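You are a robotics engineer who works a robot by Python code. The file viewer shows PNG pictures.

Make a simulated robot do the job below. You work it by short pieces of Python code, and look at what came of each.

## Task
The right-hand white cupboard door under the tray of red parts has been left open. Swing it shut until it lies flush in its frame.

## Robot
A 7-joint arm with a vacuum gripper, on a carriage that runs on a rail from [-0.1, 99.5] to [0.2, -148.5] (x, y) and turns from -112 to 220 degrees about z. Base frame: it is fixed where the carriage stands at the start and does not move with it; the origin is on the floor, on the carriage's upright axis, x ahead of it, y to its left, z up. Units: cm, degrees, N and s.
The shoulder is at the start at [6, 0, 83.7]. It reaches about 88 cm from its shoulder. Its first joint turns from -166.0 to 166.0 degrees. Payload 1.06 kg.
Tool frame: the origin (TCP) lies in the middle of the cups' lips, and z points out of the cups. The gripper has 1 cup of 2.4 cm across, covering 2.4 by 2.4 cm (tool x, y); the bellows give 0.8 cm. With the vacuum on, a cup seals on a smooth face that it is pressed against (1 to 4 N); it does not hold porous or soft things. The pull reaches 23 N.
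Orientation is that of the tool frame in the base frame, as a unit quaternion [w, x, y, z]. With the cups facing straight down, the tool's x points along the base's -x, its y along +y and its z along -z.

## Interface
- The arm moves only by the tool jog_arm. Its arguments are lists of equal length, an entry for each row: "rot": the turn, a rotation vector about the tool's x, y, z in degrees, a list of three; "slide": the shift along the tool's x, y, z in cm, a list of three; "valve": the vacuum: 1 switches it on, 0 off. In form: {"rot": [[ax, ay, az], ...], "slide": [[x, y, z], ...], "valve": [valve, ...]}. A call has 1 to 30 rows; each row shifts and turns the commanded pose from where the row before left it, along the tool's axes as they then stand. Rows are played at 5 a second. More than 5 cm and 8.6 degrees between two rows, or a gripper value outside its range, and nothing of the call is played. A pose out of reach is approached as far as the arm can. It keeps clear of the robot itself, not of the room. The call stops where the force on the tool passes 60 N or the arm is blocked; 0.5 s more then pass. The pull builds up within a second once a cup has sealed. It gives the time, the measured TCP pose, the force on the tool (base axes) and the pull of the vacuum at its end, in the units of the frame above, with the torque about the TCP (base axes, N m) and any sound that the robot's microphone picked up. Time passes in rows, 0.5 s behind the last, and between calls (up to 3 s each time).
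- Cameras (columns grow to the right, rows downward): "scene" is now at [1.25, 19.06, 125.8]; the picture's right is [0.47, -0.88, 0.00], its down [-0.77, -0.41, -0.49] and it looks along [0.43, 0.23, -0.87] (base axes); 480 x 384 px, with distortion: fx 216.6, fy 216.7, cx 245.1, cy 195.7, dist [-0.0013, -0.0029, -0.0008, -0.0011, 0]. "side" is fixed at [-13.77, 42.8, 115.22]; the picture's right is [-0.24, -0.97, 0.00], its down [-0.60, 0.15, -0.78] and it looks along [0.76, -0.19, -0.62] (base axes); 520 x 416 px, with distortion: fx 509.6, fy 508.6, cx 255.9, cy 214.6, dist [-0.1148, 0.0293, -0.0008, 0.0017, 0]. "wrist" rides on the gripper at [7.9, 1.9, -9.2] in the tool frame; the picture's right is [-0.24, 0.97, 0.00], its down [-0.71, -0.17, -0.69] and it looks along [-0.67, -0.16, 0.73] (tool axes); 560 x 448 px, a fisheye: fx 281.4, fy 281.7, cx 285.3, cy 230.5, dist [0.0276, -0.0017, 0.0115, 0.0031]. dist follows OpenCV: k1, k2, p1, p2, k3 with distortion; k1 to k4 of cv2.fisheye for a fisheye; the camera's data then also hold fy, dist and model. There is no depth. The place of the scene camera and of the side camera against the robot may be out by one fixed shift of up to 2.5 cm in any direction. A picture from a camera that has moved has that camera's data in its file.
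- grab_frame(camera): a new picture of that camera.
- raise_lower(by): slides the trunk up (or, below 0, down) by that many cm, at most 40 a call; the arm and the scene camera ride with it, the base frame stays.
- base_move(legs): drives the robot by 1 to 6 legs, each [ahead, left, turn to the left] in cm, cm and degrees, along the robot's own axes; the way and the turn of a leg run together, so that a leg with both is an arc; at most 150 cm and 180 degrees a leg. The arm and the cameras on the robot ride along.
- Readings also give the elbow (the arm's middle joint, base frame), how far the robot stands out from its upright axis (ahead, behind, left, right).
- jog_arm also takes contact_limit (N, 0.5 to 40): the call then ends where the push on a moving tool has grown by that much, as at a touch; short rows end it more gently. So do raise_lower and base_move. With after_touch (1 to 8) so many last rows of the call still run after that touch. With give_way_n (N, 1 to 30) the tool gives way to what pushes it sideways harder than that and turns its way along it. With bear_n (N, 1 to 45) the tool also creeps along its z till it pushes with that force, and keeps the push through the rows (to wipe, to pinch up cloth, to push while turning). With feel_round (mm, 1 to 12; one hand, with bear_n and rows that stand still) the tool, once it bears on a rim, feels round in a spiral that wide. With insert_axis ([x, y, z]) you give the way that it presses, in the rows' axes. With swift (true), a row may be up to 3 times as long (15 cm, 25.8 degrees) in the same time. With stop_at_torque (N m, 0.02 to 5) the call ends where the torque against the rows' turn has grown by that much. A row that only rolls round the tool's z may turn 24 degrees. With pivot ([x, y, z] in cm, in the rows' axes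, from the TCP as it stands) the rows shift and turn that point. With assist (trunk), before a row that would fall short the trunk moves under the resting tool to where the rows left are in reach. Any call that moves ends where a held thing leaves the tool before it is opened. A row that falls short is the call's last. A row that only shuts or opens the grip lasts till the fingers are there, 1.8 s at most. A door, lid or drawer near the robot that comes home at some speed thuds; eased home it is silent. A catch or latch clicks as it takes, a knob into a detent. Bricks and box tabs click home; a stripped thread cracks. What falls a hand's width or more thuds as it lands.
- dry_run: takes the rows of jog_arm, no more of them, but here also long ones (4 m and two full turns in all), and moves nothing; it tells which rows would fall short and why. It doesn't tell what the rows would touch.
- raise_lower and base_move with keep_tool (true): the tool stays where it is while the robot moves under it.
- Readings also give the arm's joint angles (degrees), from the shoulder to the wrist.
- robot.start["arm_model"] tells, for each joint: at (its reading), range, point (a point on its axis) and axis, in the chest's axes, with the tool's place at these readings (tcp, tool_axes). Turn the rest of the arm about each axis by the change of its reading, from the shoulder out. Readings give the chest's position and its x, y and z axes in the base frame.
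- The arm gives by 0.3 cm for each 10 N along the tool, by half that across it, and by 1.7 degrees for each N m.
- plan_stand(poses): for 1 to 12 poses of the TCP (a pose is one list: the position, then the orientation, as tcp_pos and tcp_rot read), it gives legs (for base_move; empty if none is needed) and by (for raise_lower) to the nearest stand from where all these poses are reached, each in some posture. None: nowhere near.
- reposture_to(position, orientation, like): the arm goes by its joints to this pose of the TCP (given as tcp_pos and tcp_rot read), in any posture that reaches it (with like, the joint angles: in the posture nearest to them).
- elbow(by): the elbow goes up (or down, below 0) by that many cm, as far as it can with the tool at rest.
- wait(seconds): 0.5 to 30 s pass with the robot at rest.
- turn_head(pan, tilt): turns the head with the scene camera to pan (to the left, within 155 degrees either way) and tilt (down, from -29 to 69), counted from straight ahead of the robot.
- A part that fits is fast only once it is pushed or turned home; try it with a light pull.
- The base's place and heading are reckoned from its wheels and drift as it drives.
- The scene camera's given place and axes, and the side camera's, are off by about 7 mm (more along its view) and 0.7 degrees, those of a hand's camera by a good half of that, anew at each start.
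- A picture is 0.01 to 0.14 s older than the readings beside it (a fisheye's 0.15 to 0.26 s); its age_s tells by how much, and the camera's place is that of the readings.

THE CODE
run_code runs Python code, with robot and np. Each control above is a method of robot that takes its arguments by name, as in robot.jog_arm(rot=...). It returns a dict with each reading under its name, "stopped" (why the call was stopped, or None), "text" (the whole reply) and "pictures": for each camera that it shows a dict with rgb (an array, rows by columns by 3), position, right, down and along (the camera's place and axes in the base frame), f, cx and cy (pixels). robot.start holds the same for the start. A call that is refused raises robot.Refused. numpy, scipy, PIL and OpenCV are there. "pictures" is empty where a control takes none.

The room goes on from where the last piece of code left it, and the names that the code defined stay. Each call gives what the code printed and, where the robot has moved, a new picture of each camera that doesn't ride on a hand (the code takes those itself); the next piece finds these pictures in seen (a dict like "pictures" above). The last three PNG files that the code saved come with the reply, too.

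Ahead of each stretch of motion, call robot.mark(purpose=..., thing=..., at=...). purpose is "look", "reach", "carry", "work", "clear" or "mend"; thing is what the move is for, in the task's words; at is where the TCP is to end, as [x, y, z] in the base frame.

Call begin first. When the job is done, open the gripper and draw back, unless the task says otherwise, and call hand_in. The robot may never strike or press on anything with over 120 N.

Request:
begin()

```text
The code runs in /workdir/runs/start0.
t: 0.0
tcp_pos: [41.58, 4.9, 77.65]
tcp_rot: [0.0, 0.0, 1.0, 0.001]
force: [-0.2, -0.3, 0.6]
ft_torque: [-0.02, -0.05, -0.03]
pull: 0.0
joint angles: [-8.3, 5.0, -0.3, 123.9, 0.0, 51.1, 7.9]
elbow: [12.39, 1.13, 116.28]
trunk travel left (down, up): [-24.4, 34.6]
robot x, y, heading: [-0.06, 0.2, 0.4]
stands out: [46.5, 22.3, 120.6, 169.5]
chest position: [0.06, -0.06, 83.7]
chest axes: [[1.0, 0.0, 0.0], [0.0, 1.0, 0.0], [0.0, 0.0, 1.0]]
head pan, tilt: [28.1, 60.6]
at 0 s; pictures: scene, side
```

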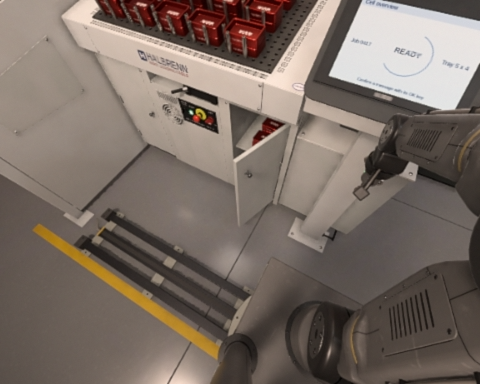

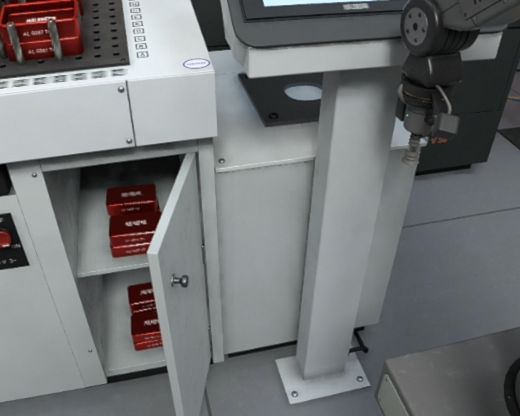

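```python
from PIL import Image
import cv2
print(robot.start.keys())
print(robot.start['arm_model'])
for k,p in robot.start['pictures'].items():
    print(k,{a:b for a,b in p.items() if a!='rgb'})
    Image.fromarray(p['rgb']).resize((p['rgb'].shape[1]*3,p['rgb'].shape[0]*3),Image.BICUBIC).save(f'{k}0.png')
w=robot.grab_frame(camera='wrist')
print(w.keys())
p=w['pictures']['wrist']
print({a:b for a,b in p.items() if a!='rgb'})
Image.fromarray(p['rgb']).resize((1120,896),Image.BICUBIC).save('wrist0.png')
```

```text
dict_keys(['stopped', 'text', 't', 'tcp_pos', 'tcp_rot', 'force', 'ft_torque', 'pull', 'joint angles', 'elbow', 'trunk travel left (down, up)', 'robot x, y, heading', 'stands out', 'chest position', 'chest axes', 'head pan, tilt', 'pictures', 'arm_model'])
{'at': [-8.25, 5.0, -0.32, 123.94, 0.01, 51.06, 7.93], 'range': [[-164.0, 164.0], [-84.0, 118.0], [-147.0, 147.0], [2.0, 147.0], [-164.0, 164.0], [-115.0, 115.0], [-172.0, 172.0]], 'point': [[6.0, 0.0, -16.37], [6.0, 0.0, 0.0], [6.86, 0.12, 9.9], [12.51, 0.92, 32.69], [23.38, 2.44, 28.57], [41.59, 4.97, 13.71], [41.59, 4.97, 6.71]], 'axis': [[0.0, 0.0, -1.0], [-0.1435, 0.9896, 0.0], [0.0863, 0.0125, 0.9962], [-0.1381, 0.9904, -0.0005], [0.7704, 0.1071, -0.6285], [-0.1379, 0.9904, -0.0003], [0.0, -0.0003, -1.0]], 'slides': [False, False, False, False, False, False, False], 'tcp': [41.59, 4.96, -6.09], 'tool_axes': [[-1.0, 0.0, 0.0], [0.0, 1.0, -0.0003], [0.0, -0.0003, -1.0]]}
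scene {'position': array([  1.25,  19.06, 125.8 ]), 'right': array([ 0.4708, -0.8823,  0.    ]), 'down': array([-0.7688, -0.4102, -0.4905]), 'along': array([ 0.4328,  0.2309, -0.8714]), 'f': 216.6, 'cx': 245.1, 'cy': 195.7, 'fy': 216.7, 'dist': array([-0.0013, -0.0029, -0.0008, -0.0011,  0.    ]), 'model': 'radial', 'age_s': 0.032}
wrist {'position': array([33.5 ,  7.1 , 86.98]), 'right': array([2.365e-01, 9.717e-01, 1.000e-04]), 'down': array([ 0.7084, -0.1725,  0.6844]), 'along': array([ 0.665 , -0.1618, -0.7291]), 'f': 281.4, 'cx': 285.3, 'cy': 230.5, 'fy': 281.7, 'dist': array([ 0.0276, -0.0017,  0.0115,  0.0031]), 'model': 'fisheye', 'age_s': 0.197}
side {'position': array([-13.77,  42.8 , 115.22]), 'right': array([-0.2361, -0.9717,  0.    ]), 'down': array([-0.603 ,  0.1465, -0.7842]), 'along': array([ 0.762 , -0.1851, -0.6205]), 'f': 509.6, 'cx': 255.9, 'cy': 214.6, 'fy': 508.6, 'dist': array([-0.1148,  0.0293, -0.0008,  0.0017,  0.    ]), 'model': 'radial', 'age_s': 0.038}
dict_keys(['stopped', 'text', 'taken', 'pictures'])
{'position': array([33.5 ,  7.1 , 86.98]), 'right': array([2.365e-01, 9.717e-01, 1.000e-04]), 'down': array([ 0.7084, -0.1725,  0.6844]), 'along': array([ 0.665 , -0.1618, -0.7291]), 'f': 281.4, 'cx': 285.3, 'cy': 230.5, 'fy': 281.7, 'dist': array([ 0.0276, -0.0017,  0.0115,  0.0031]), 'model': 'fisheye', 'age_s': 0.197}
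at 0 s; pictures: scene0.png, side0.png, wrist0.png
```

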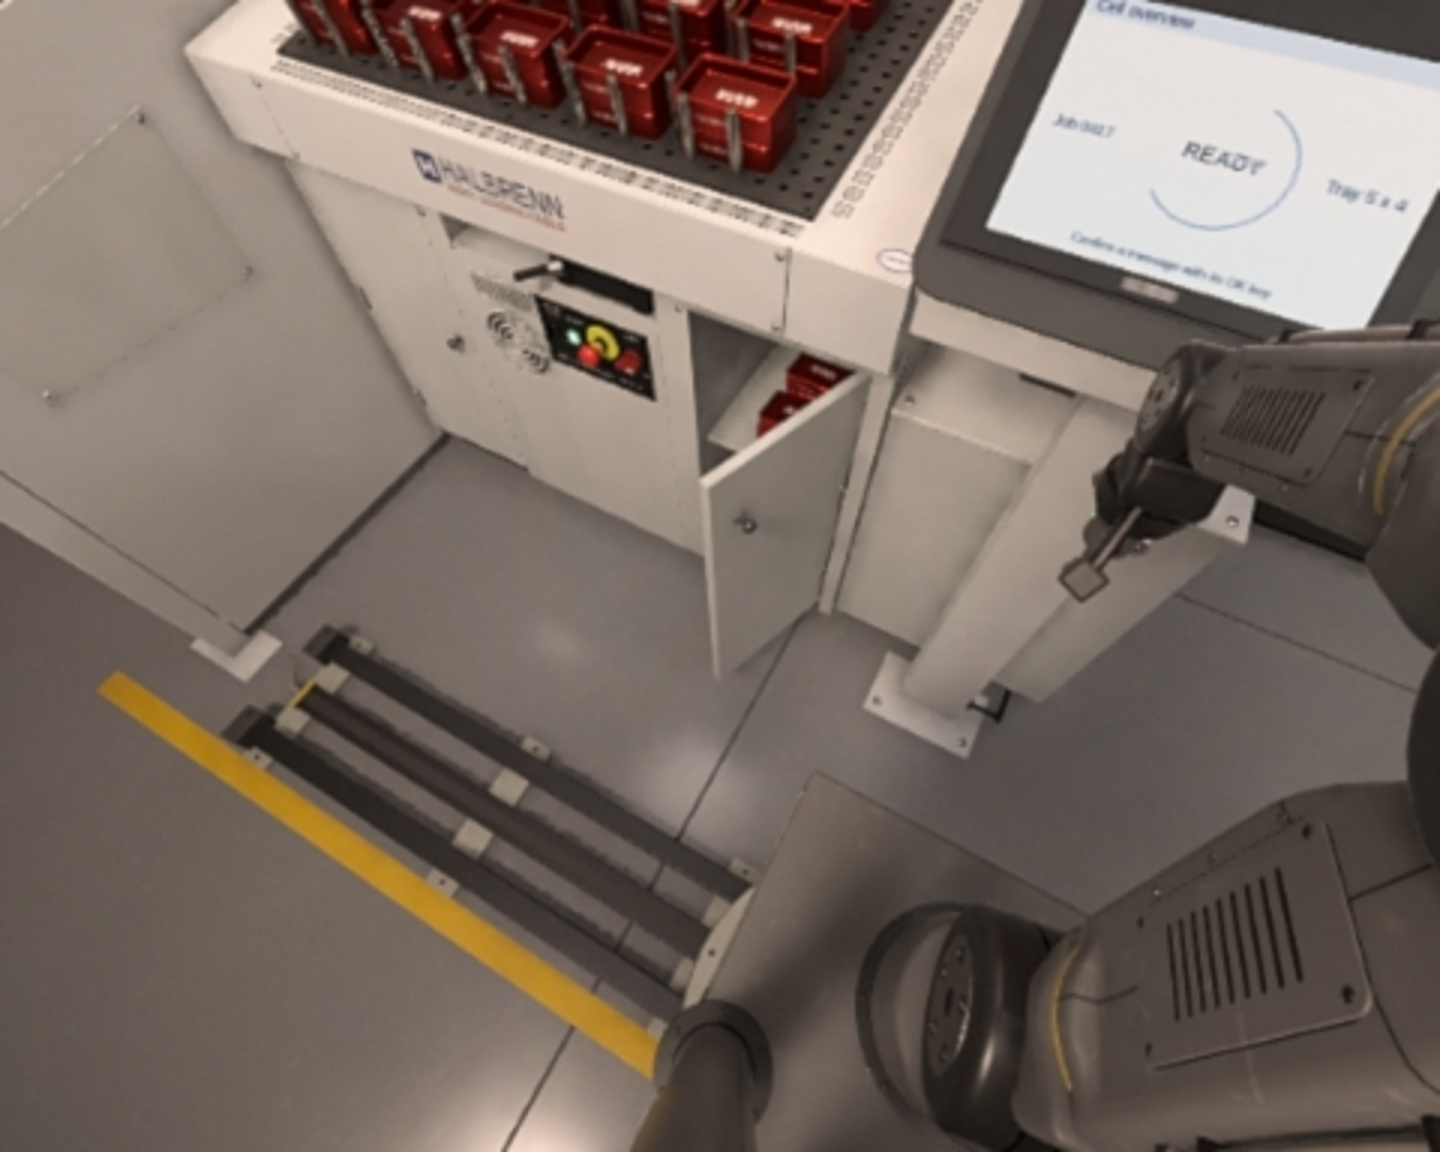

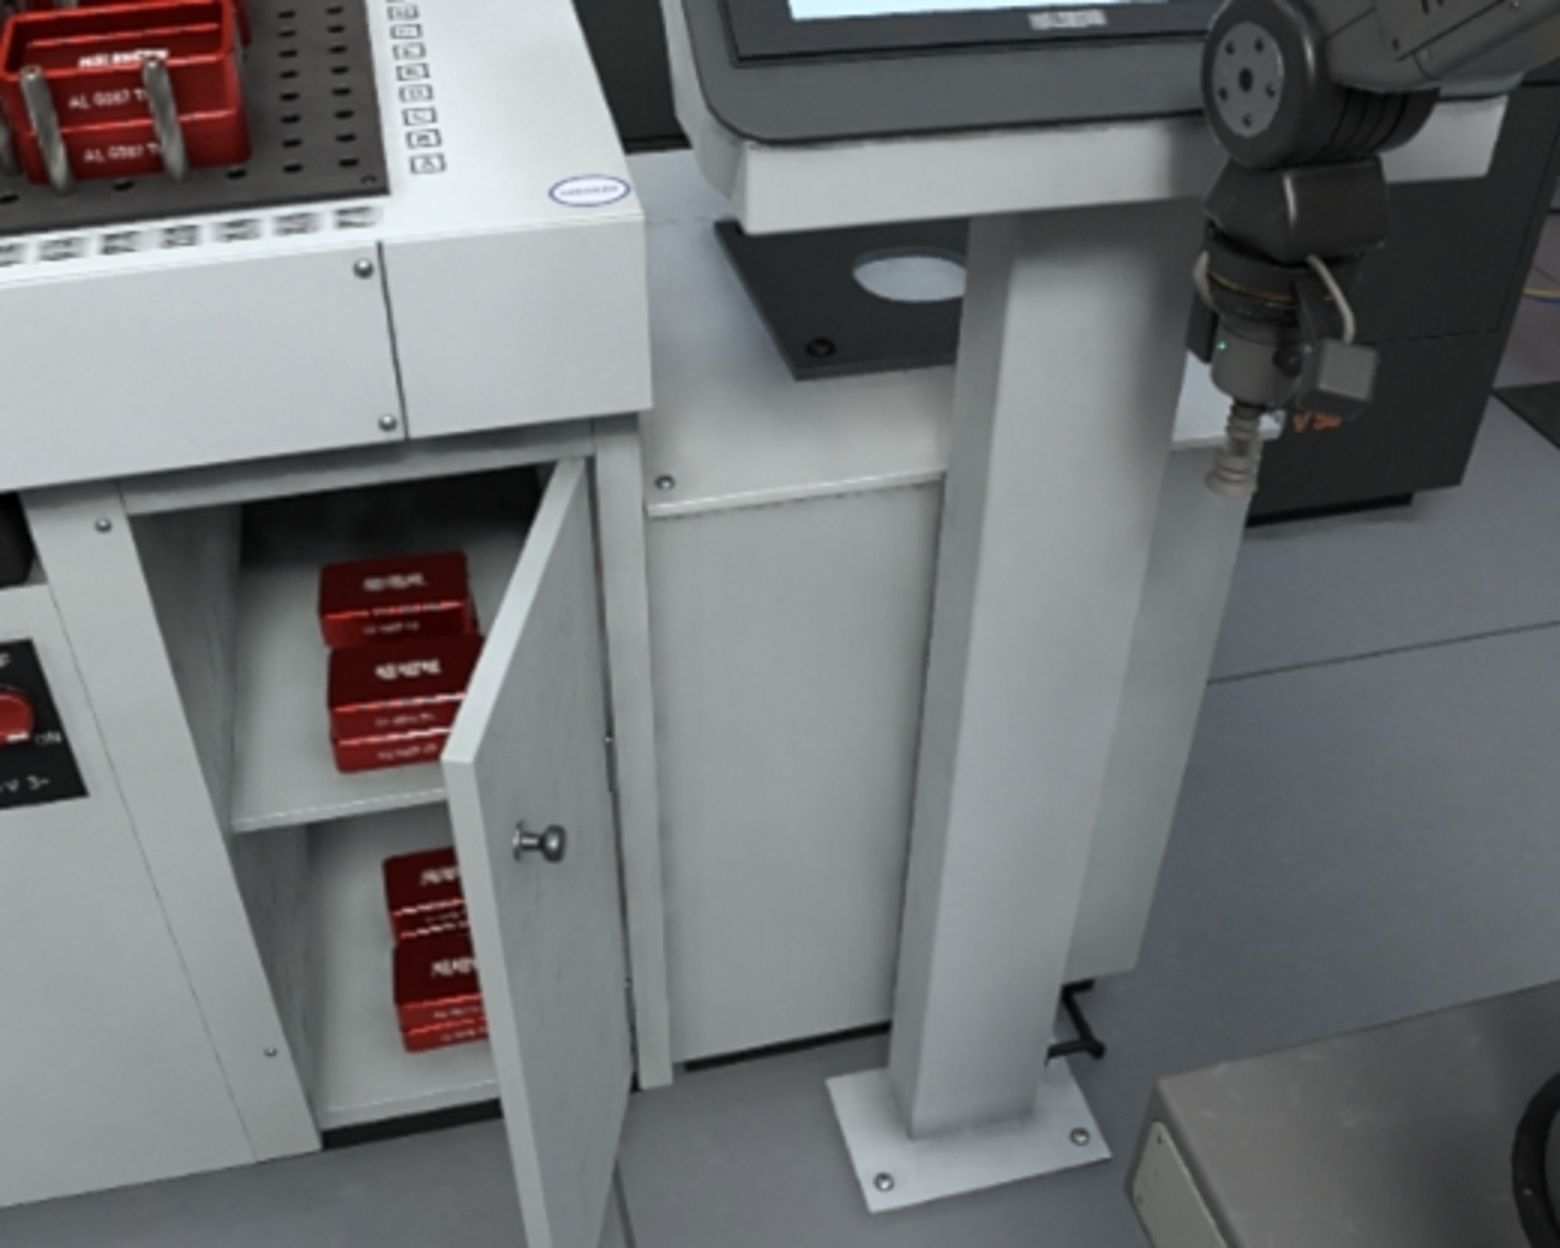

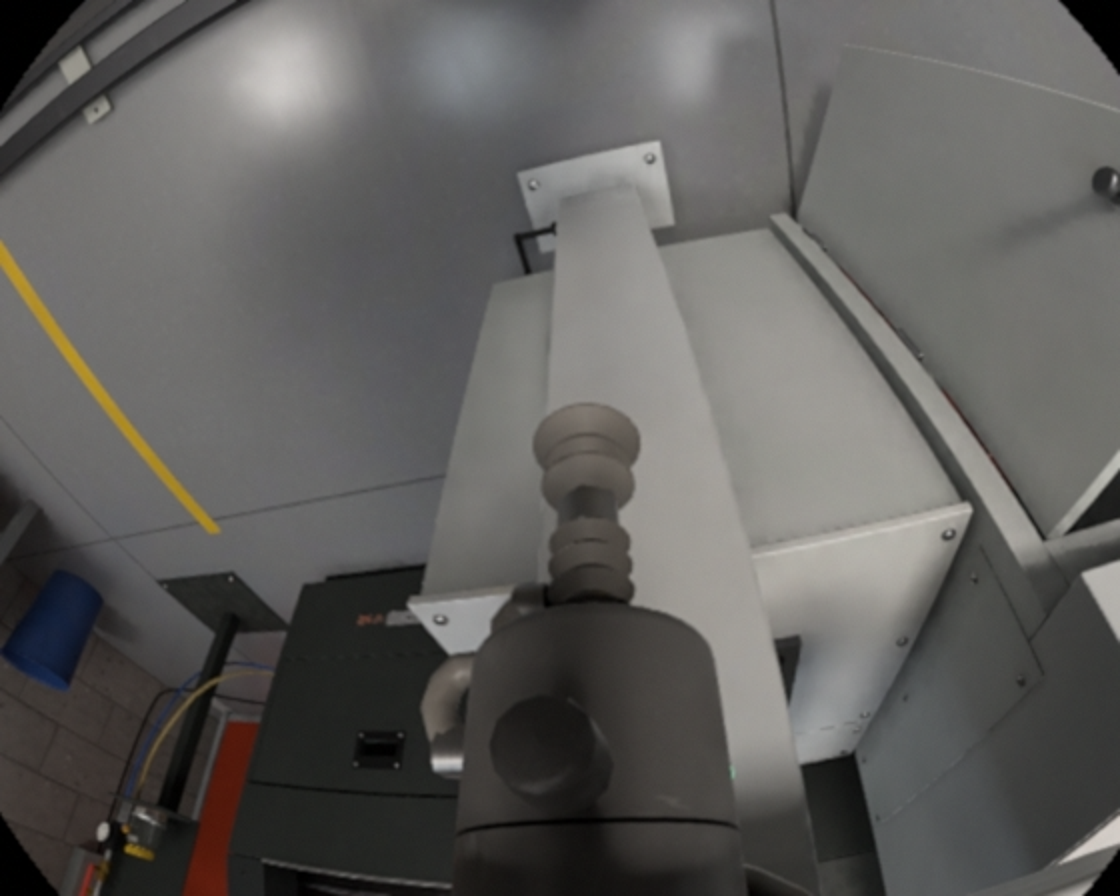

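```python
P0=dict(robot.start['pictures'])
def K(p): return np.array([[p['f'],0,p['cx']],[0,p['fy'],p['cy']],[0,0,1.]])
def Rm(p): return np.stack([p['right'],p['down'],p['along']],1)
def ray(p,uv):
    pt=np.array([[uv]],float)
    if p['model']=='fisheye': n=cv2.fisheye.undistortPoints(pt,K(p),np.array(p['dist'],float))[0,0]
    else: n=cv2.undistortPoints(pt,K(p),np.array(p['dist'],float))[0,0]
    d=Rm(p)@np.array([n[0],n[1],1]); return np.array(p['position'],float),d/np.linalg.norm(d)
def proj(p,X):
    X=np.atleast_2d(np.array(X,float)); c=(X-p['position'])@Rm(p)
    if p['model']=='fisheye': return cv2.fisheye.projectPoints(c[None],np.zeros(3),np.zeros(3),K(p),np.array(p['dist'],float))[0].reshape(-1,2)
    return cv2.projectPoints(c,np.zeros(3),np.zeros(3),K(p),np.array(p['dist'],float))[0].reshape(-1,2)
def tri(obs):
    A=np.zeros((3,3));b=np.zeros(3);rs=[ray(p,uv) for p,uv in obs]
    for o,d in rs:
        M=np.eye(3)-np.outer(d,d);A+=M;b+=M@o
    X=np.linalg.solve(A,b)
    return X.round(1),[round(float(np.linalg.norm(np.cross(X-o,d))),2) for o,d in rs]
def hit(p,uv,ax,v):
    o,d=ray(p,uv); return (o+d*(v-o[ax])/d[ax]).round(1)
def u(s,x,y): return ((x+.5)/s-.5,(y+.5)/s-.5)
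sc,sd,wr=P0['scene'],P0['side'],P0['wrist']
F={
'door top free outer':[(sc,u(3,710,488)),(sd,u(3,472,763))],
'door top free inner':[(sc,u(3,701,481)),(sd,u(3,443,757))],
'door top hinge outer':[(sc,u(3,869,375)),(sd,u(3,585,459)),(wr,u(2,1047,540))],
'knob':[(sc,u(3,750,525)),(sd,u(3,553,843)),(wr,u(2,1106,183))],
'door bottom free':[(sc,u(3,719,680)),(wr,u(2,845,45))],
'frame tl':[(sc,u(3,689,310)),(sd,u(3,130,516))],
'frame screw':[(sc,u(3,679,308)),(sd,u(3,103,525))],
'table corner top':[(sc,u(3,912,287)),(sd,u(3,642,215))],
'table corner bot':[(sc,u(3,889,377)),(sd,u(3,651,408)),(wr,u(2,1084,574))],
'screw up':[(sc,u(3,780,258)),(sd,u(3,363,267))],
'screw dn':[(sc,u(3,777,327)),(sd,u(3,388,423))],
'low table screw':[(sc,u(3,909,400)),(sd,u(3,665,483)),(wr,u(2,948,534))],
'foot screw l':[(sc,u(3,877,700)),(sd,u(3,883,1182)),(wr,u(2,650,158))],
'foot screw r':[(sc,u(3,962,742)),(sd,u(3,1079,1136)),(wr,u(2,533,185))],
'frame br':[(sc,u(3,830,613)),(sd,u(3,671,1084)),(wr,u(2,771,216))],
'screen bl':[(sc,u(3,911,333)),(sd,u(3,750,234))],
'carriage corner':[(sc,u(3,812,771)),(sd,u(3,1160,1080))],
}
for k,o in F.items(): print(k,*tri(o))
print(proj(sd,robot.start['tcp_pos'])*3+1, proj(wr,robot.start['tcp_pos'])*2+.5)
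def crop(p,box,s,name,pts=None):
    im=Image.fromarray(p['rgb']).crop(box).resize(((box[2]-box[0])*s,(box[3]-box[1])*s),Image.BICUBIC)
    a=np.array(im)
    if pts is not None:
        for q in proj(p,pts):
            cv2.circle(a,(int(round((q[0]-box[0]+.5)*s-.5)),int(round((q[1]-box[1]+.5)*s-.5))),3,(0,255,0),-1)
    Image.fromarray(a).save(name)
crop(sc,(200,80,330,240),8,'c1.png')
crop(sd,(130,130,250,416),5,'c2.png')
crop(wr,(370,0,560,310),4,'c3.png')
```

```text
door top free outer [41.4 43.9 65.8] [0.03, 0.03]
door top free inner [41.5 45.2 66.3] [0.09, 0.09]
door top hinge outer [66.2 34.6 67.2] [0.44, 0.53, 0.83]
knob [44.7 40.5 56.6] [0.22, 0.27, 0.34]
door bottom free [40.9 44.   5.6] [0.18, 0.18]
frame tl [67.5 62.  65.8] [0.29, 0.29]
frame screw [67.6 63.7 65.4] [0.27, 0.27]
table corner top [61.6 31.2 83.6] [0.23, 0.23]
table corner bot [60.5 31.1 73.3] [0.65, 0.6, 0.91]
screw up [61.  45.7 82.6] [0.29, 0.29]
screw dn [61.8 45.8 73.1] [0.2, 0.2]
low table screw [69.9 29.3 62.2] [0.46, 0.38, 0.77]
foot screw l [56.5 14.9 -5.3] [0.09, 0.53, 0.44]
foot screw r [56.8 -4.3 -5.9] [0.36, 0.76, 0.72]
frame br [67.6 31.8  0.4] [0.37, 0.24, 0.16]
screen bl [50.8 28.  86.8] [0.06, 0.06]
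carriage corner [17.3 19.7 65.4] [0.2, 0.2]
[[1263.73814674  447.93422502]] [[560.87417412 448.82145735]]
at 0 s; pictures: c1.png, c2.png, c3.png
```

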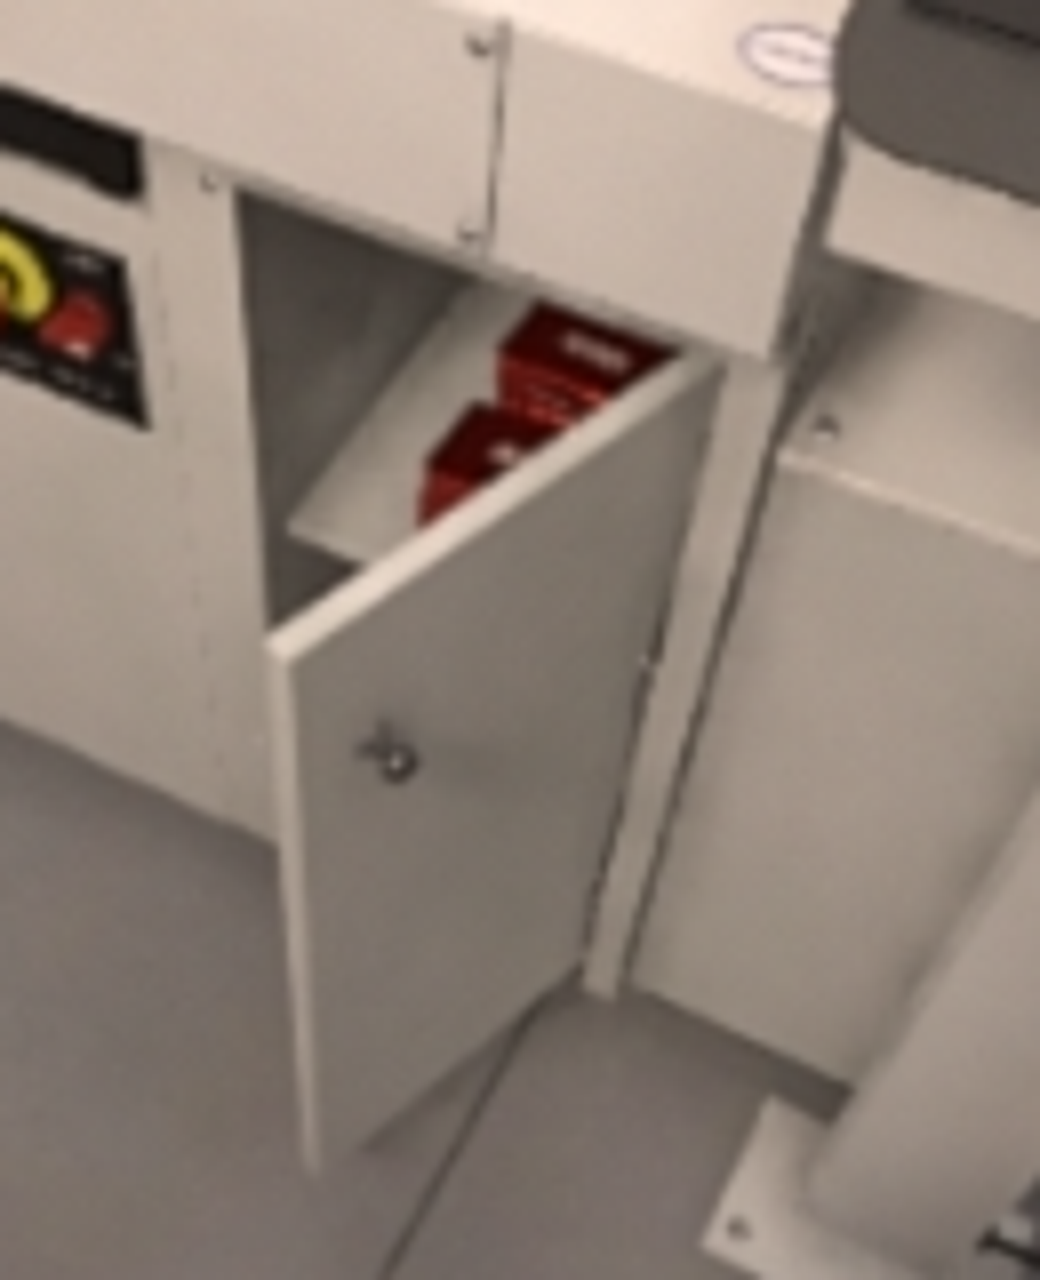

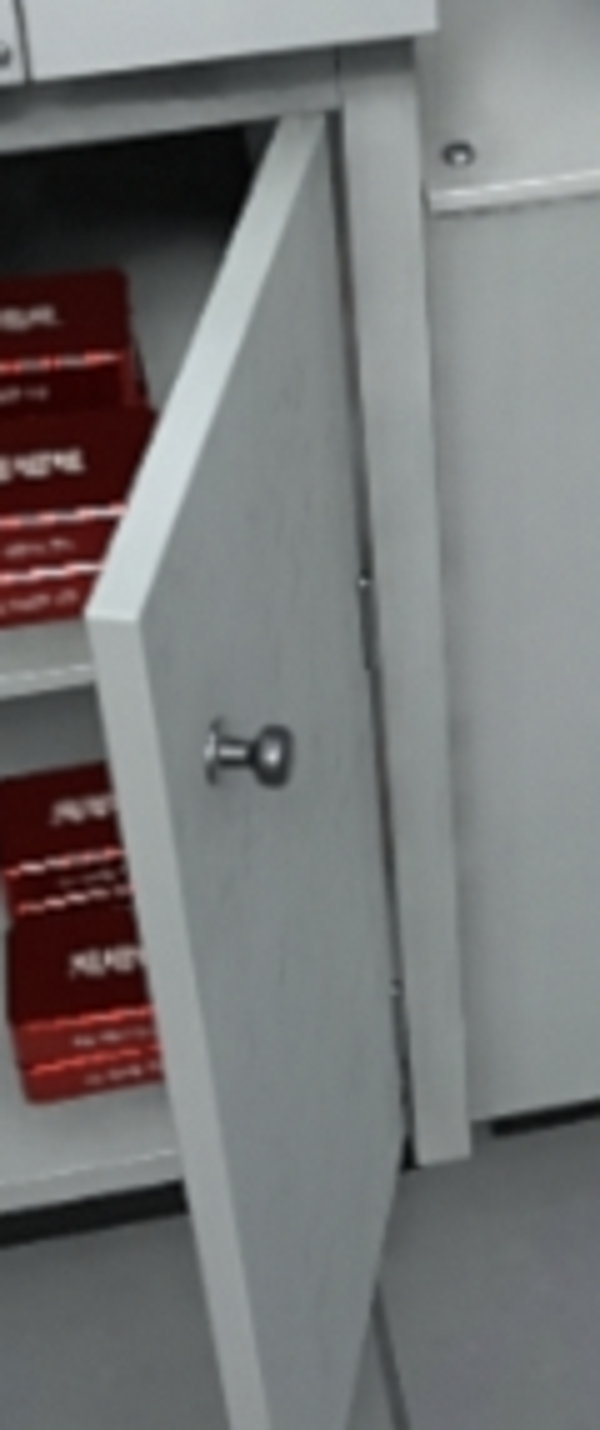

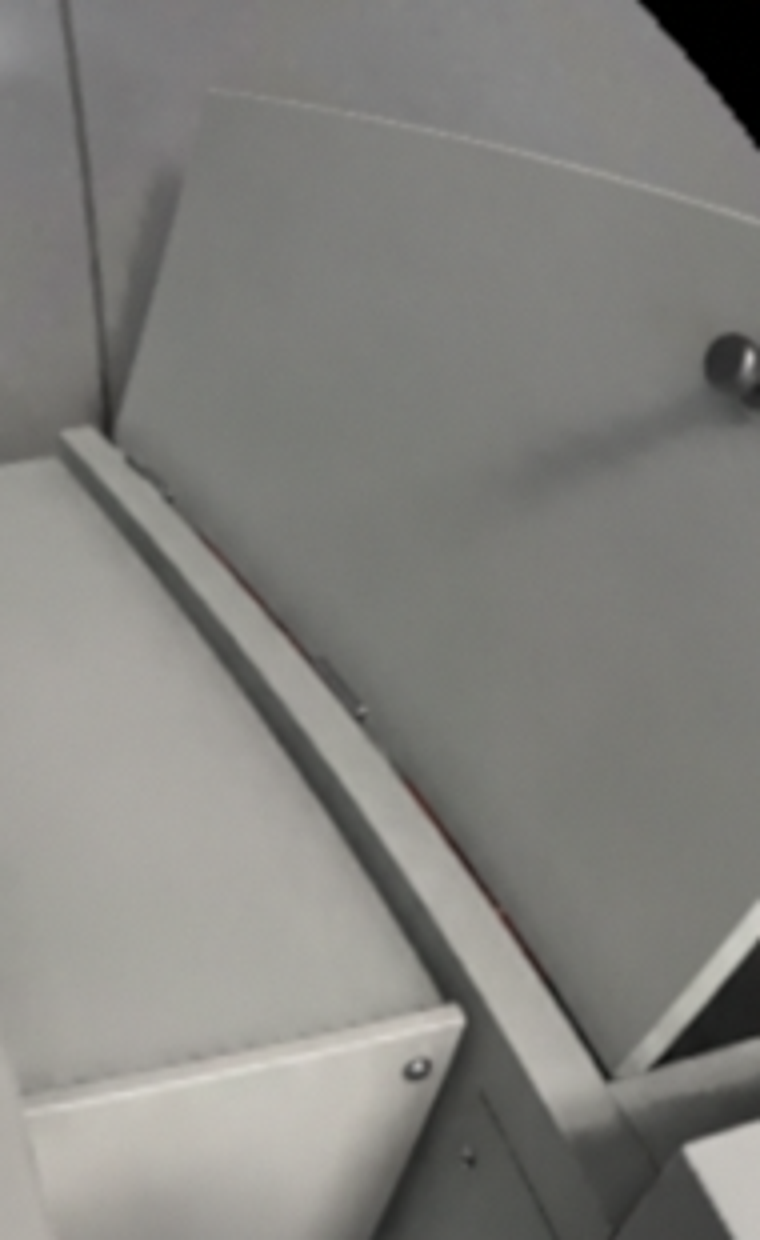

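```python
from scipy.optimize import least_squares
from scipy.spatial.transform import Rotation as Rot
crop(sd,(370,90,480,190),8,'c1.png',[robot.start['tcp_pos']])
crop(wr,(240,170,350,320),6,'c2.png',[robot.start['tcp_pos']])
def uc(box,s,x,y): return ((x+.5)/s-.5+box[0],(y+.5)/s-.5+box[1])
b1=(200,80);b2=(130,130);b3=(370,0)
G={k:[('sc' if p is sc else 'sd' if p is sd else 'wr',uv) for p,uv in o] for k,o in F.items()}
G['hinge top']=[('sc',uc(b1,8,646,660)),('sd',uc(b2,5,364,582)),('wr',uc(b3,4,361,711))]
G['door top free outer']=[('sc',uc(b1,8,290,660)),('sd',uc(b2,5,139,620))]
G['door top hinge outer']=[('sc',uc(b1,8,724,364)),('sd',uc(b2,5,325,115)),('wr',uc(b3,4,615,1075))]
G['plate fl']=[('sc',u(3,863,709)),('sd',u(3,872,1212)),('wr',u(2,660,141))]
G['plate fr']=[('sc',u(3,967,757)),('sd',u(3,1111,1156)),('wr',u(2,517,173))]
G['plate bl']=[('sc',u(3,889,652)),('sd',u(3,826,1080)),('wr',u(2,675,224))]
G['low corner']=[('sc',uc(b1,8,780,455)),('sd',uc(b2,5,430,200)),('wr',uc(b3,4,462,1012))]
del G['frame tl']
cams={'sc':sc,'sd':sd,'wr':wr}
def adj(p,dx,dr):
    q=dict(p);R=Rot.from_rotvec(np.radians(dr)).as_matrix()
    q['position']=p['position']+dx
    for k in('right','down','along'): q[k]=R@p[k]
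    return q
names=list(G)
X0=np.array([tri([(cams[c],uv) for c,uv in G[k]])[0] for k in names])
def unpack(v):
    sh=v[:3]
    C={'sc':adj(sc,sh+v[3:6],v[6:9]),'sd':adj(sd,sh+v[9:12],v[12:15]),'wr':adj(wr,v[15:18],v[18:21])}
    return C,dict(zip(names,v[21:].reshape(-1,3)))
def res(v):
    C,X=unpack(v)
    r=list(v[:3]/1.3)+list(v[3:6]/.7)+list(v[6:9]/.6)+list(v[9:12]/.7)+list(v[12:15]/.6)+list(v[15:18]/.4)+list(v[18:21]/.35)
    for k in names:
        for c,uv in G[k]: r+=list((proj(C[c],X[k])[0]-uv)/.6)
    r+=list((proj(C['sd'],robot.start['tcp_pos'])[0]-u(3,1229,483))/1.)
    r+=list((proj(C['wr'],robot.start['tcp_pos'])[0]-u(2,586,441))/2.)
    r+=[(X['frame br'][2]-0)/.5]+[(X[k][2]-1)/.5 for k in('plate fl','plate fr','plate bl')]
    r+=list((X['door top free outer'][:2]-X['door bottom free'][:2])/.2)
    r+=[(X['door top free outer'][2]-X['door top hinge outer'][2])/.2]
    r+=list((X['table corner top'][:2]-X['table corner bot'][:2])/.2)+list((X['screw up'][:2]-X['screw dn'][:2])/.1)
    return np.array(r)
s=least_squares(res,np.r_[np.zeros(21),X0.ravel()],loss='soft_l1')
C,X=unpack(s.x);print(s.cost,s.x[:21].round(2).reshape(-1,3))
for k in names: print(k,X[k].round(1),[np.round(np.linalg.norm(proj(C[c],X[k])[0]-uv),1) for c,uv in G[k]])
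zt=X['door top free outer'][2]
print('frame tl',hit(C['sd'],u(3,130,516),2,zt+.3),'frame tr',hit(C['sd'],u(3,594,456),2,zt+.3))
print('frame bl',hit(C['sd'],u(3,321,1148),2,0),'frame br',hit(C['sd'],u(3,640,1089),2,0))
zs=X['screen bl'][2]
print('screen br',hit(C['sd'],u(3,1487,175),2,zs))
```

```text
21.151790270265842 [[ 0.55 -1.39  1.01]
 [-0.35 -0.28  0.19]
 [-0.18 -0.01  0.57]
 [ 0.6  -0.01  0.05]
 [-0.54  0.23 -0.26]
 [-0.03 -0.54  0.19]
 [-0.02  0.15 -0.09]]
door top free outer [40.2 41.8 68.7] [np.float64(0.5), np.float64(0.2)]
door top free inner [40.4 43.1 69. ] [np.float64(0.3), np.float64(0.1)]
door top hinge outer [65.1 32.9 68.7] [np.float64(0.6), np.float64(0.1), np.float64(0.2)]
knob [44.2 38.4 58.5] [np.float64(0.4), np.float64(0.2), np.float64(0.1)]
door bottom free [40.3 41.8  9.1] [np.float64(0.3), np.float64(0.2)]
frame screw [64.8 60.6 68.6] [np.float64(0.0), np.float64(0.0)]
table corner top [60.1 29.6 85.7] [np.float64(0.4), np.float64(0.3)]
table corner bot [60.  29.6 74.6] [np.float64(0.9), np.float64(0.3), np.float64(0.3)]
screw up [59.6 43.7 84.6] [np.float64(0.5), np.float64(0.2)]
screw dn [59.6 43.7 75.8] [np.float64(0.3), np.float64(0.0)]
low table screw [68.6 27.5 64.1] [np.float64(0.6), np.float64(0.2), np.float64(0.1)]
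foot screw l [54.6 13.5  0.6] [np.float64(0.2), np.float64(0.2), np.float64(0.2)]
foot screw r [54.8 -4.6  0.5] [np.float64(0.1), np.float64(0.3), np.float64(0.3)]
frame br [65.5 29.7  5.1] [np.float64(0.5), np.float64(0.5), np.float64(0.9)]
screen bl [50.  26.5 88.6] [np.float64(0.2), np.float64(0.1)]
carriage corner [17.4 18.1 67.5] [np.float64(0.3), np.float64(0.1)]
hinge top [64.8 32.8 46.6] [np.float64(0.6), np.float64(0.1), np.float64(0.2)]
plate fl [52.  15.3  0.9] [np.float64(0.8), np.float64(0.2), np.float64(0.5)]
plate fr [52.2 -6.5  0.8] [np.float64(0.2), np.float64(0.3), np.float64(0.2)]
plate bl [65.8 15.4  0.8] [np.float64(0.3), np.float64(0.2), np.float64(0.2)]
low corner [66.2 29.1 63.7] [np.float64(0.1), np.float64(0.4), np.float64(0.3)]
frame tl [64.8 59.  69. ] frame tr [64.9 32.3 69. ]
frame bl [69.2 60.4  0. ] frame br [69.2 31.9  0. ]
screen br [ 50.2 -12.1  88.6]
at 0 s; pictures: c1.png, c2.png
```

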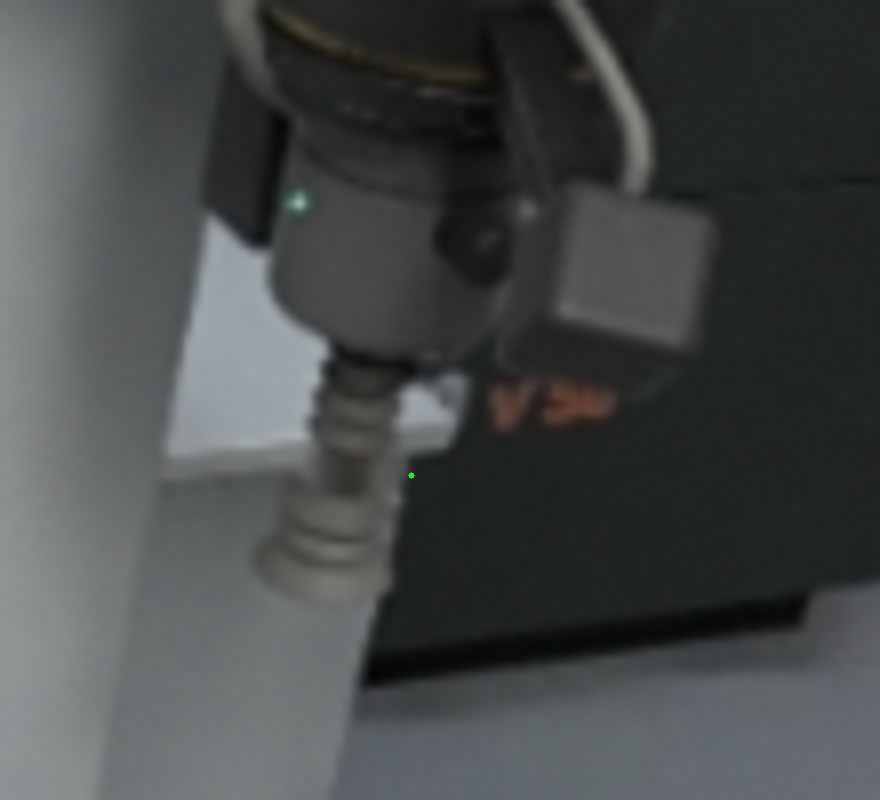

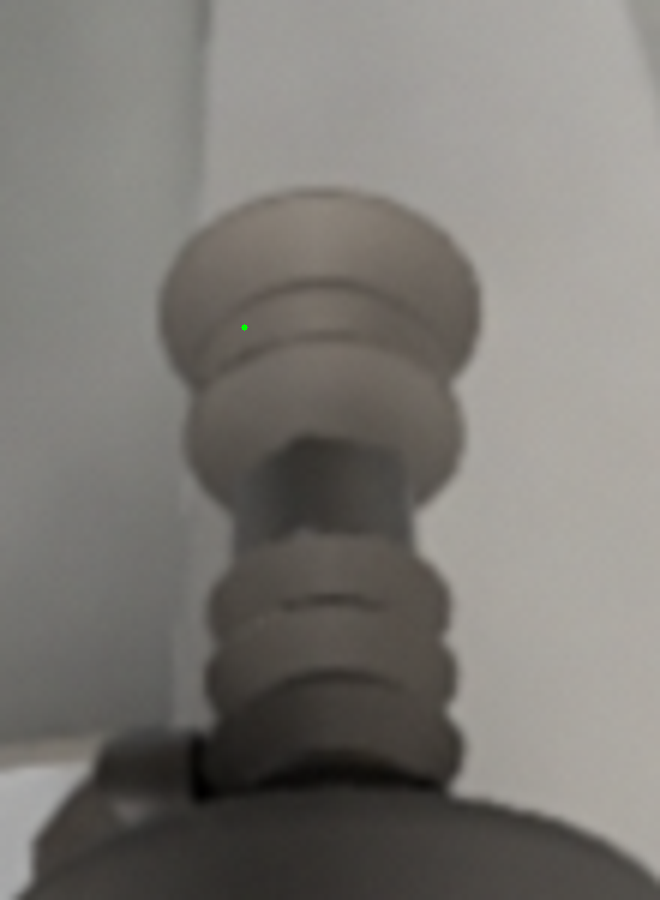

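```python
def res(v):
    C,X=unpack(v)
    r=list(v[:3]/1.3)+list(v[3:6]/.7)+list(v[6:9]/.6)+list(v[9:12]/.7)+list(v[12:15]/.6)+list(v[15:18]/.4)+list(v[18:21]/.35)
    for k in names:
        for c,uv in G[k]: r+=list((proj(C[c],X[k])[0]-uv)/.6)
    r+=list((proj(C['sd'],robot.start['tcp_pos'])[0]-uc((370,90),8,322,566))/.7)
    r+=list((proj(C['wr'],robot.start['tcp_pos'])[0]-uc((240,170),6,320,316))/1.5)
    r+=[(X[k][2]-1)/.5 for k in('plate fl','plate fr','plate bl')]
    r+=list((X['door top free outer'][:2]-X['door bottom free'][:2])/.2)
    r+=[(X['door top free outer'][2]-X['door top hinge outer'][2])/.2]
    r+=list((X['table corner top'][:2]-X['table corner bot'][:2])/.2)+list((X['screw up'][:2]-X['screw dn'][:2])/.1)
    return np.array(r)
s=least_squares(res,s.x,loss='soft_l1')
C,X=unpack(s.x);cal=s.x[:21].copy();print(s.cost,s.x[:21].round(2).reshape(-1,3))
for k in names: print(k,X[k].round(1))
zt=X['door top free outer'][2]
print('frame tl',hit(C['sd'],u(3,130,516),2,zt+.3),'frame tr',hit(C['sd'],u(3,594,456),2,zt+.3))
zb=X['frame br'][2]
print('frame bl',hit(C['sd'],u(3,321,1148),2,zb),'frame br',hit(C['sd'],u(3,640,1089),2,zb))
print('platform', [hit(C['sc'],u(3,*q),2,X['carriage corner'][2]) for q in [(812,771),(1085,915),(700,1005)]], hit(C['sd'],u(3,1555,983),2,X['carriage corner'][2]))
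def toolR(yaw,tilt,roll=0):
    y,t=np.radians([yaw,tilt])
    z=np.array([np.cos(y)*np.cos(t),np.sin(y)*np.cos(t),-np.sin(t)])
    yy=np.array([-np.sin(y),np.cos(y),0]);x=np.cross(yy,z)
    return Rot.from_matrix(np.stack([x,yy,z],1))*Rot.from_rotvec([0,0,np.radians(roll)])
def q2R(q): return Rot.from_quat([q[1],q[2],q[3],q[0]])
def R2q(R): q=R.as_quat(); return [float(q[3]),float(q[0]),float(q[1]),float(q[2])]
H=np.array([64.8,32.7])
def dp(a,r,z,off=0):
    a=np.radians(a); d=np.array([-np.sin(a),np.cos(a)]); n=np.array([-np.cos(a),-np.sin(a)])
    return np.r_[H+r*d+off*n,z]
for tilt in (0,15,30):
    poses=[list(dp(a,18,60,o))+R2q(toolR(a,tilt)) for a,o in[(70,4),(50,0),(25,0),(0,-1)]]
    print(tilt,robot.plan_stand(poses=poses)['text'])
```

```text
10.52173363106075 [[ 0.67 -1.4   0.82]
 [-0.35 -0.25  0.16]
 [-0.15 -0.01  0.55]
 [ 0.68 -0.04  0.05]
 [-0.5   0.21 -0.34]
 [-0.12 -0.54  0.17]
 [ 0.05  0.11 -0.07]]
door top free outer [40.1 41.7 68.8]
door top free inner [40.4 43.  69.1]
door top hinge outer [64.9 32.8 68.8]
knob [44.1 38.3 58.6]
door bottom free [40.2 41.7  9.5]
frame screw [64.5 60.4 68.7]
table corner top [59.9 29.6 85.7]
table corner bot [59.8 29.5 74.7]
screw up [59.4 43.6 84.6]
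screw dn [59.4 43.6 75.8]
low table screw [68.4 27.5 64.2]
foot screw l [54.5 13.6  1. ]
foot screw r [54.7 -4.5  0.9]
frame br [64.9 29.7  6.3]
screen bl [49.9 26.4 88.5]
carriage corner [17.4 18.1 67.5]
hinge top [64.6 32.7 46.8]
plate fl [52.  15.4  1. ]
plate fr [52.1 -6.3  0.9]
plate bl [65.7 15.5  1. ]
low corner [66.  29.  63.9]
frame tl [64.6 58.8 69.1] frame tr [64.7 32.3 69.1]
frame bl [65.  59.2  6.3] frame br [64.9 32.3  6.3]
platform [array([17.5, 18.1, 67.5]), array([17.6, -6.5, 67.5]), array([-2.8, 18. , 67.5])] [17.5  0.  67.5]
0 legs: [[-0.03, 22.62, 0.0]]
by: 0.0
15 legs: [[-0.02, 15.12, 0.0]]
by: -10.0
30 legs: [[-0.03, 22.62, 0.0]]
by: 0.0
at 0 s; pictures: scene, side
```

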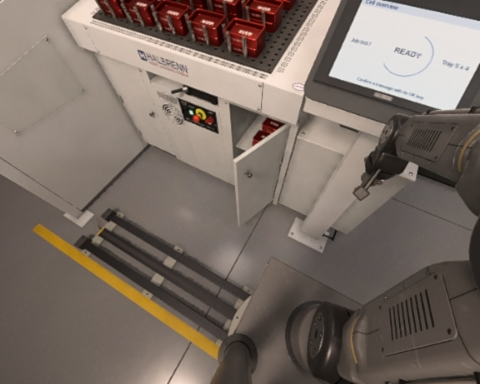

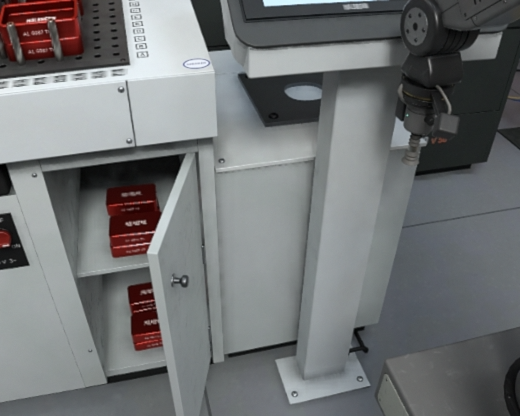

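```python
H=np.array([64.7,32.6])
am=robot.start['arm_model']
at=np.array(am['at']);pts=np.array(am['point']);axs=np.array(am['axis']);rng=np.array(am['range'])
def fk(q,chest=(0,0,83.7)):
    R=np.eye(3);t=np.zeros(3);J=[]
    for i in range(7):
        J.append(R@pts[i]+t+chest)
        Ri=Rot.from_rotvec(axs[i]/np.linalg.norm(axs[i])*np.radians(q[i]-at[i])).as_matrix()
        t=t+R@(pts[i]-Ri@pts[i]);R=R@Ri
    return R@np.array(am['tcp'])+t+chest,Rot.from_matrix(R@np.array(am['tool_axes']).T),np.array(J)
def ik(p,R,q0,chest):
    def f(q):
        a,b,_=fk(q,chest);return np.r_[a-p,np.degrees((b*R.inv()).as_rotvec())*.5,(q-q0)*.003]
    r=least_squares(f,np.clip(q0,rng[:,0]+.1,rng[:,1]-.1),bounds=(rng[:,0],rng[:,1]));return r.x,np.linalg.norm(r.fun[:6])
def rows(p0,R0,poses):
    rot=[];sl=[];p=np.array(p0,float);R=R0
    for p1,R1 in poses:
        sl.append([float(x) for x in R.inv().apply(p1-p)]);rot.append([float(x) for x in np.degrees((R.inv()*R1).as_rotvec())]);p,R=np.array(p1,float),R1
    return dict(rot=rot,slide=sl,valve=[0]*len(rot))
np.set_printoptions(suppress=True,linewidth=160)
for by in (25,):
  ch=np.array([0,by,83.7])
  for tilt in (0,10):
    for q0 in ([0,50,0,110,-70,-70,70],):
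        q=np.array(q0,float);print('by',by,'tilt',tilt)
        for a,o in[(70,4),(70,0),(55,0),(40,0),(25,0),(10,0),(0,-1),(0,10)]:
            q,e=ik(dp(a,19.5,63.5,o),toolR(a,tilt),q,ch);J=fk(q,ch)[2];print(a,q.round(0),round(e,2),J[3].round(0),J[5].round(0))
    for q0 in ([0,50,0,110,70,-70,0],):
        q=np.array(q0,float);print('by',by,'tilt',tilt)
        for a,o in[(70,4),(70,0),(55,0),(40,0),(25,0),(10,0),(0,-1),(0,10)]:
            q,e=ik(dp(a,19.5,63.5,o),toolR(a,tilt),q,ch);J=fk(q,ch)[2];print(a,q.round(0),round(e,2),J[3].round(0),J[5].round(0))
off=np.array([0,25,0])
poses=[(dp(a,19.5,63.5,o)-off,toolR(a,0)) for a,o in[(70,4),(70,0),(60,0),(50,0),(40,0),(30,0),(20,0),(10,0),(0,-1),(0,10)]]
d=robot.dry_run(**rows(robot.start['tcp_pos'],q2R(robot.start['tcp_rot']),poses));print(d['text'])
```

```text
by 25 tilt 0
70 [ 10.  58.  -4. 123. -82. -94.  -0.] 0.0 [36. 20. 98.] [38. 17. 64.]
70 [  7.  58.  -1. 122. -77. -91.   0.] 0.0 [36. 22. 98.] [40. 21. 63.]
55 [  3.  58.   7. 126. -54. -87.  -7.] 0.0 [36. 24. 98.] [37. 28. 63.]
40 [ -1.  60.  16. 124. -30. -85. -13.] 0.0 [36. 26. 97.] [37. 35. 63.]
25 [ -4.  63.  23. 117.  -9. -84. -20.] 0.0 [37. 29. 96.] [39. 42. 63.]
10 [ -8.  67.  29. 105.   9. -84. -28.] 0.0 [37. 31. 94.] [42. 48. 63.]
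0 [-10.  72.  31.  93.  18. -82. -33.] 0.0 [38. 32. 91.] [46. 52. 63.]
0 [-11.  69.  34. 111.  22. -99. -30.] 0.0 [37. 33. 93.] [35. 52. 63.]
by 25 tilt 0
70 [ -16.   64.  -28.  123.  -67. -115.    6.] 0.0 [37. 32. 95.] [38. 17. 63.]
70 [ -19.   63.  -25.  122.  -62. -111.    8.] 0.0 [36. 33. 96.] [40. 21. 63.]
55 [ -21.   59.  -15.  126.  -42. -102.    7.] 0.0 [35. 35. 98.] [37. 28. 63.]
40 [-24.  58.  -6. 124. -19. -93.   4.] 0.0 [34. 37. 98.] [37. 35. 63.]
25 [-26.  59.   2. 117.   2. -85.  -2.] 0.0 [33. 38. 98.] [39. 42. 63.]
10 [-27.  62.   7. 105.  20. -79. -11.] 0.0 [33. 39. 96.] [42. 48. 63.]
0 [-27.  66.   9.  93.  31. -75. -19.] 0.0 [34. 40. 94.] [46. 52. 63.]
0 [-31.  61.  13. 111.  37. -90. -14.] 0.0 [32. 42. 97.] [35. 52. 63.]
by 25 tilt 10
70 [  6.  52.  -7. 126. -81. -85.   3.] 0.0 [ 34.  21. 101.] [38. 17. 67.]
70 [  3.  52.  -4. 125. -76. -82.   4.] 0.0 [ 34.  23. 101.] [40. 21. 67.]
55 [ -2.  51.   3. 129. -51. -78.  -2.] 0.0 [ 34.  26. 102.] [38. 28. 67.]
40 [ -7.  52.  10. 127. -25. -75.  -7.] 0.0 [ 34.  29. 101.] [37. 35. 67.]
25 [-12.  54.  16. 120.  -1. -72. -13.] 0.0 [ 34.  32. 100.] [39. 42. 67.]
10 [-16.  58.  19. 107.  20. -70. -21.] 0.0 [35. 34. 98.] [42. 48. 67.]
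0 [-18.  63.  21.  95.  32. -68. -28.] 0.0 [35. 36. 96.] [46. 52. 67.]
0 [-21.  58.  24. 114.  36. -83. -23.] 0.0 [33. 37. 98.] [35. 52. 67.]
by 25 tilt 10
70 [ -18.   59.  -31.  126.  -69. -105.    8.] 0.0 [35. 32. 98.] [38. 17. 67.]
70 [ -21.   57.  -28.  125.  -65. -101.   11.] 0.0 [34. 34. 99.] [40. 21. 67.]
55 [-25.  54. -19. 129. -42. -91.  11.] 0.0 [ 33.  36. 101.] [38. 28. 67.]
40 [-30.  52. -11. 127. -19. -82.   9.] 0.0 [ 31.  38. 101.] [37. 35. 67.]
25 [-33.  53.  -6. 120.   4. -72.   4.] 0.0 [ 30.  40. 101.] [39. 42. 67.]
10 [-35.  56.  -3. 107.  26. -64.  -5.] 0.0 [30. 42. 99.] [42. 48. 67.]
0 [-35.  60.  -2.  95.  40. -59. -15.] 0.0 [31. 43. 97.] [46. 52. 67.]
0 [-41.  54.   2. 114.  44. -72. -10.] 0.0 [ 28.  44. 100.] [35. 52. 67.]
every row is in reach
at 0 s; pictures: scene, side
```

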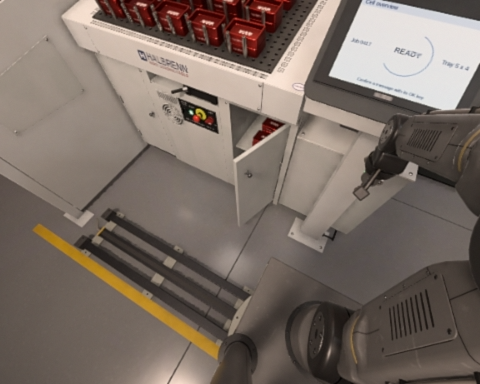

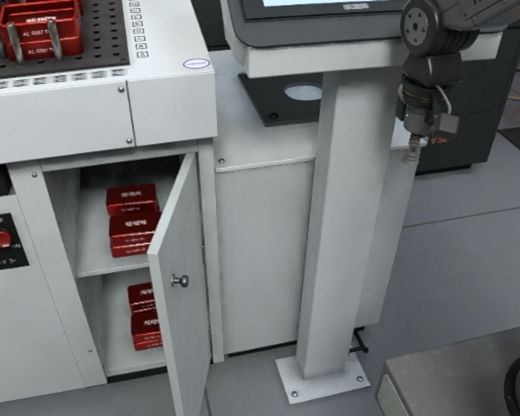

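```python
edge,_=tri([(C['sc'],u(3,922,293)),(C['sd'],u(3,755,143))]);print('screen edge',edge)
assert edge[0]>48
robot.mark(purpose='reach',thing='right-hand white cupboard door',at=[41.6,29.9,77.7])
r=robot.base_move(legs=[[0,25,0]]);print(r['text'])
p=robot.grab_frame(camera='wrist')['pictures']['wrist'];W1=p
Image.fromarray(p['rgb']).resize((1120,896),Image.BICUBIC).save('wrist1.png')
```

```text
screen edge [49.3 26.4 92.9]
t: 1.9
tcp_pos: [41.54, 29.61, 77.56]
tcp_rot: [0.0, 0.0, 1.0, 0.001]
force: [-0.3, -0.3, 0.3]
ft_torque: [0.0, 0.01, 0.0]
pull: 0.0
joint angles: [-8.3, 5.0, -0.3, 123.9, 0.0, 51.1, 7.9]
elbow: [12.5, 25.59, 116.41]
trunk travel left (down, up): [-24.4, 34.6]
robot x, y, heading: [-0.47, 24.93, 0.0]
stands out: [46.5, 22.3, 95.8, 194.2]
chest position: [0.06, 24.71, 83.71]
chest axes: [[1.0, 0.0, 0.0], [0.0, 1.0, 0.0], [0.0, 0.0, 1.0]]
head pan, tilt: [28.1, 60.6]
at 2 s; pictures: scene, side, wrist1.png
```

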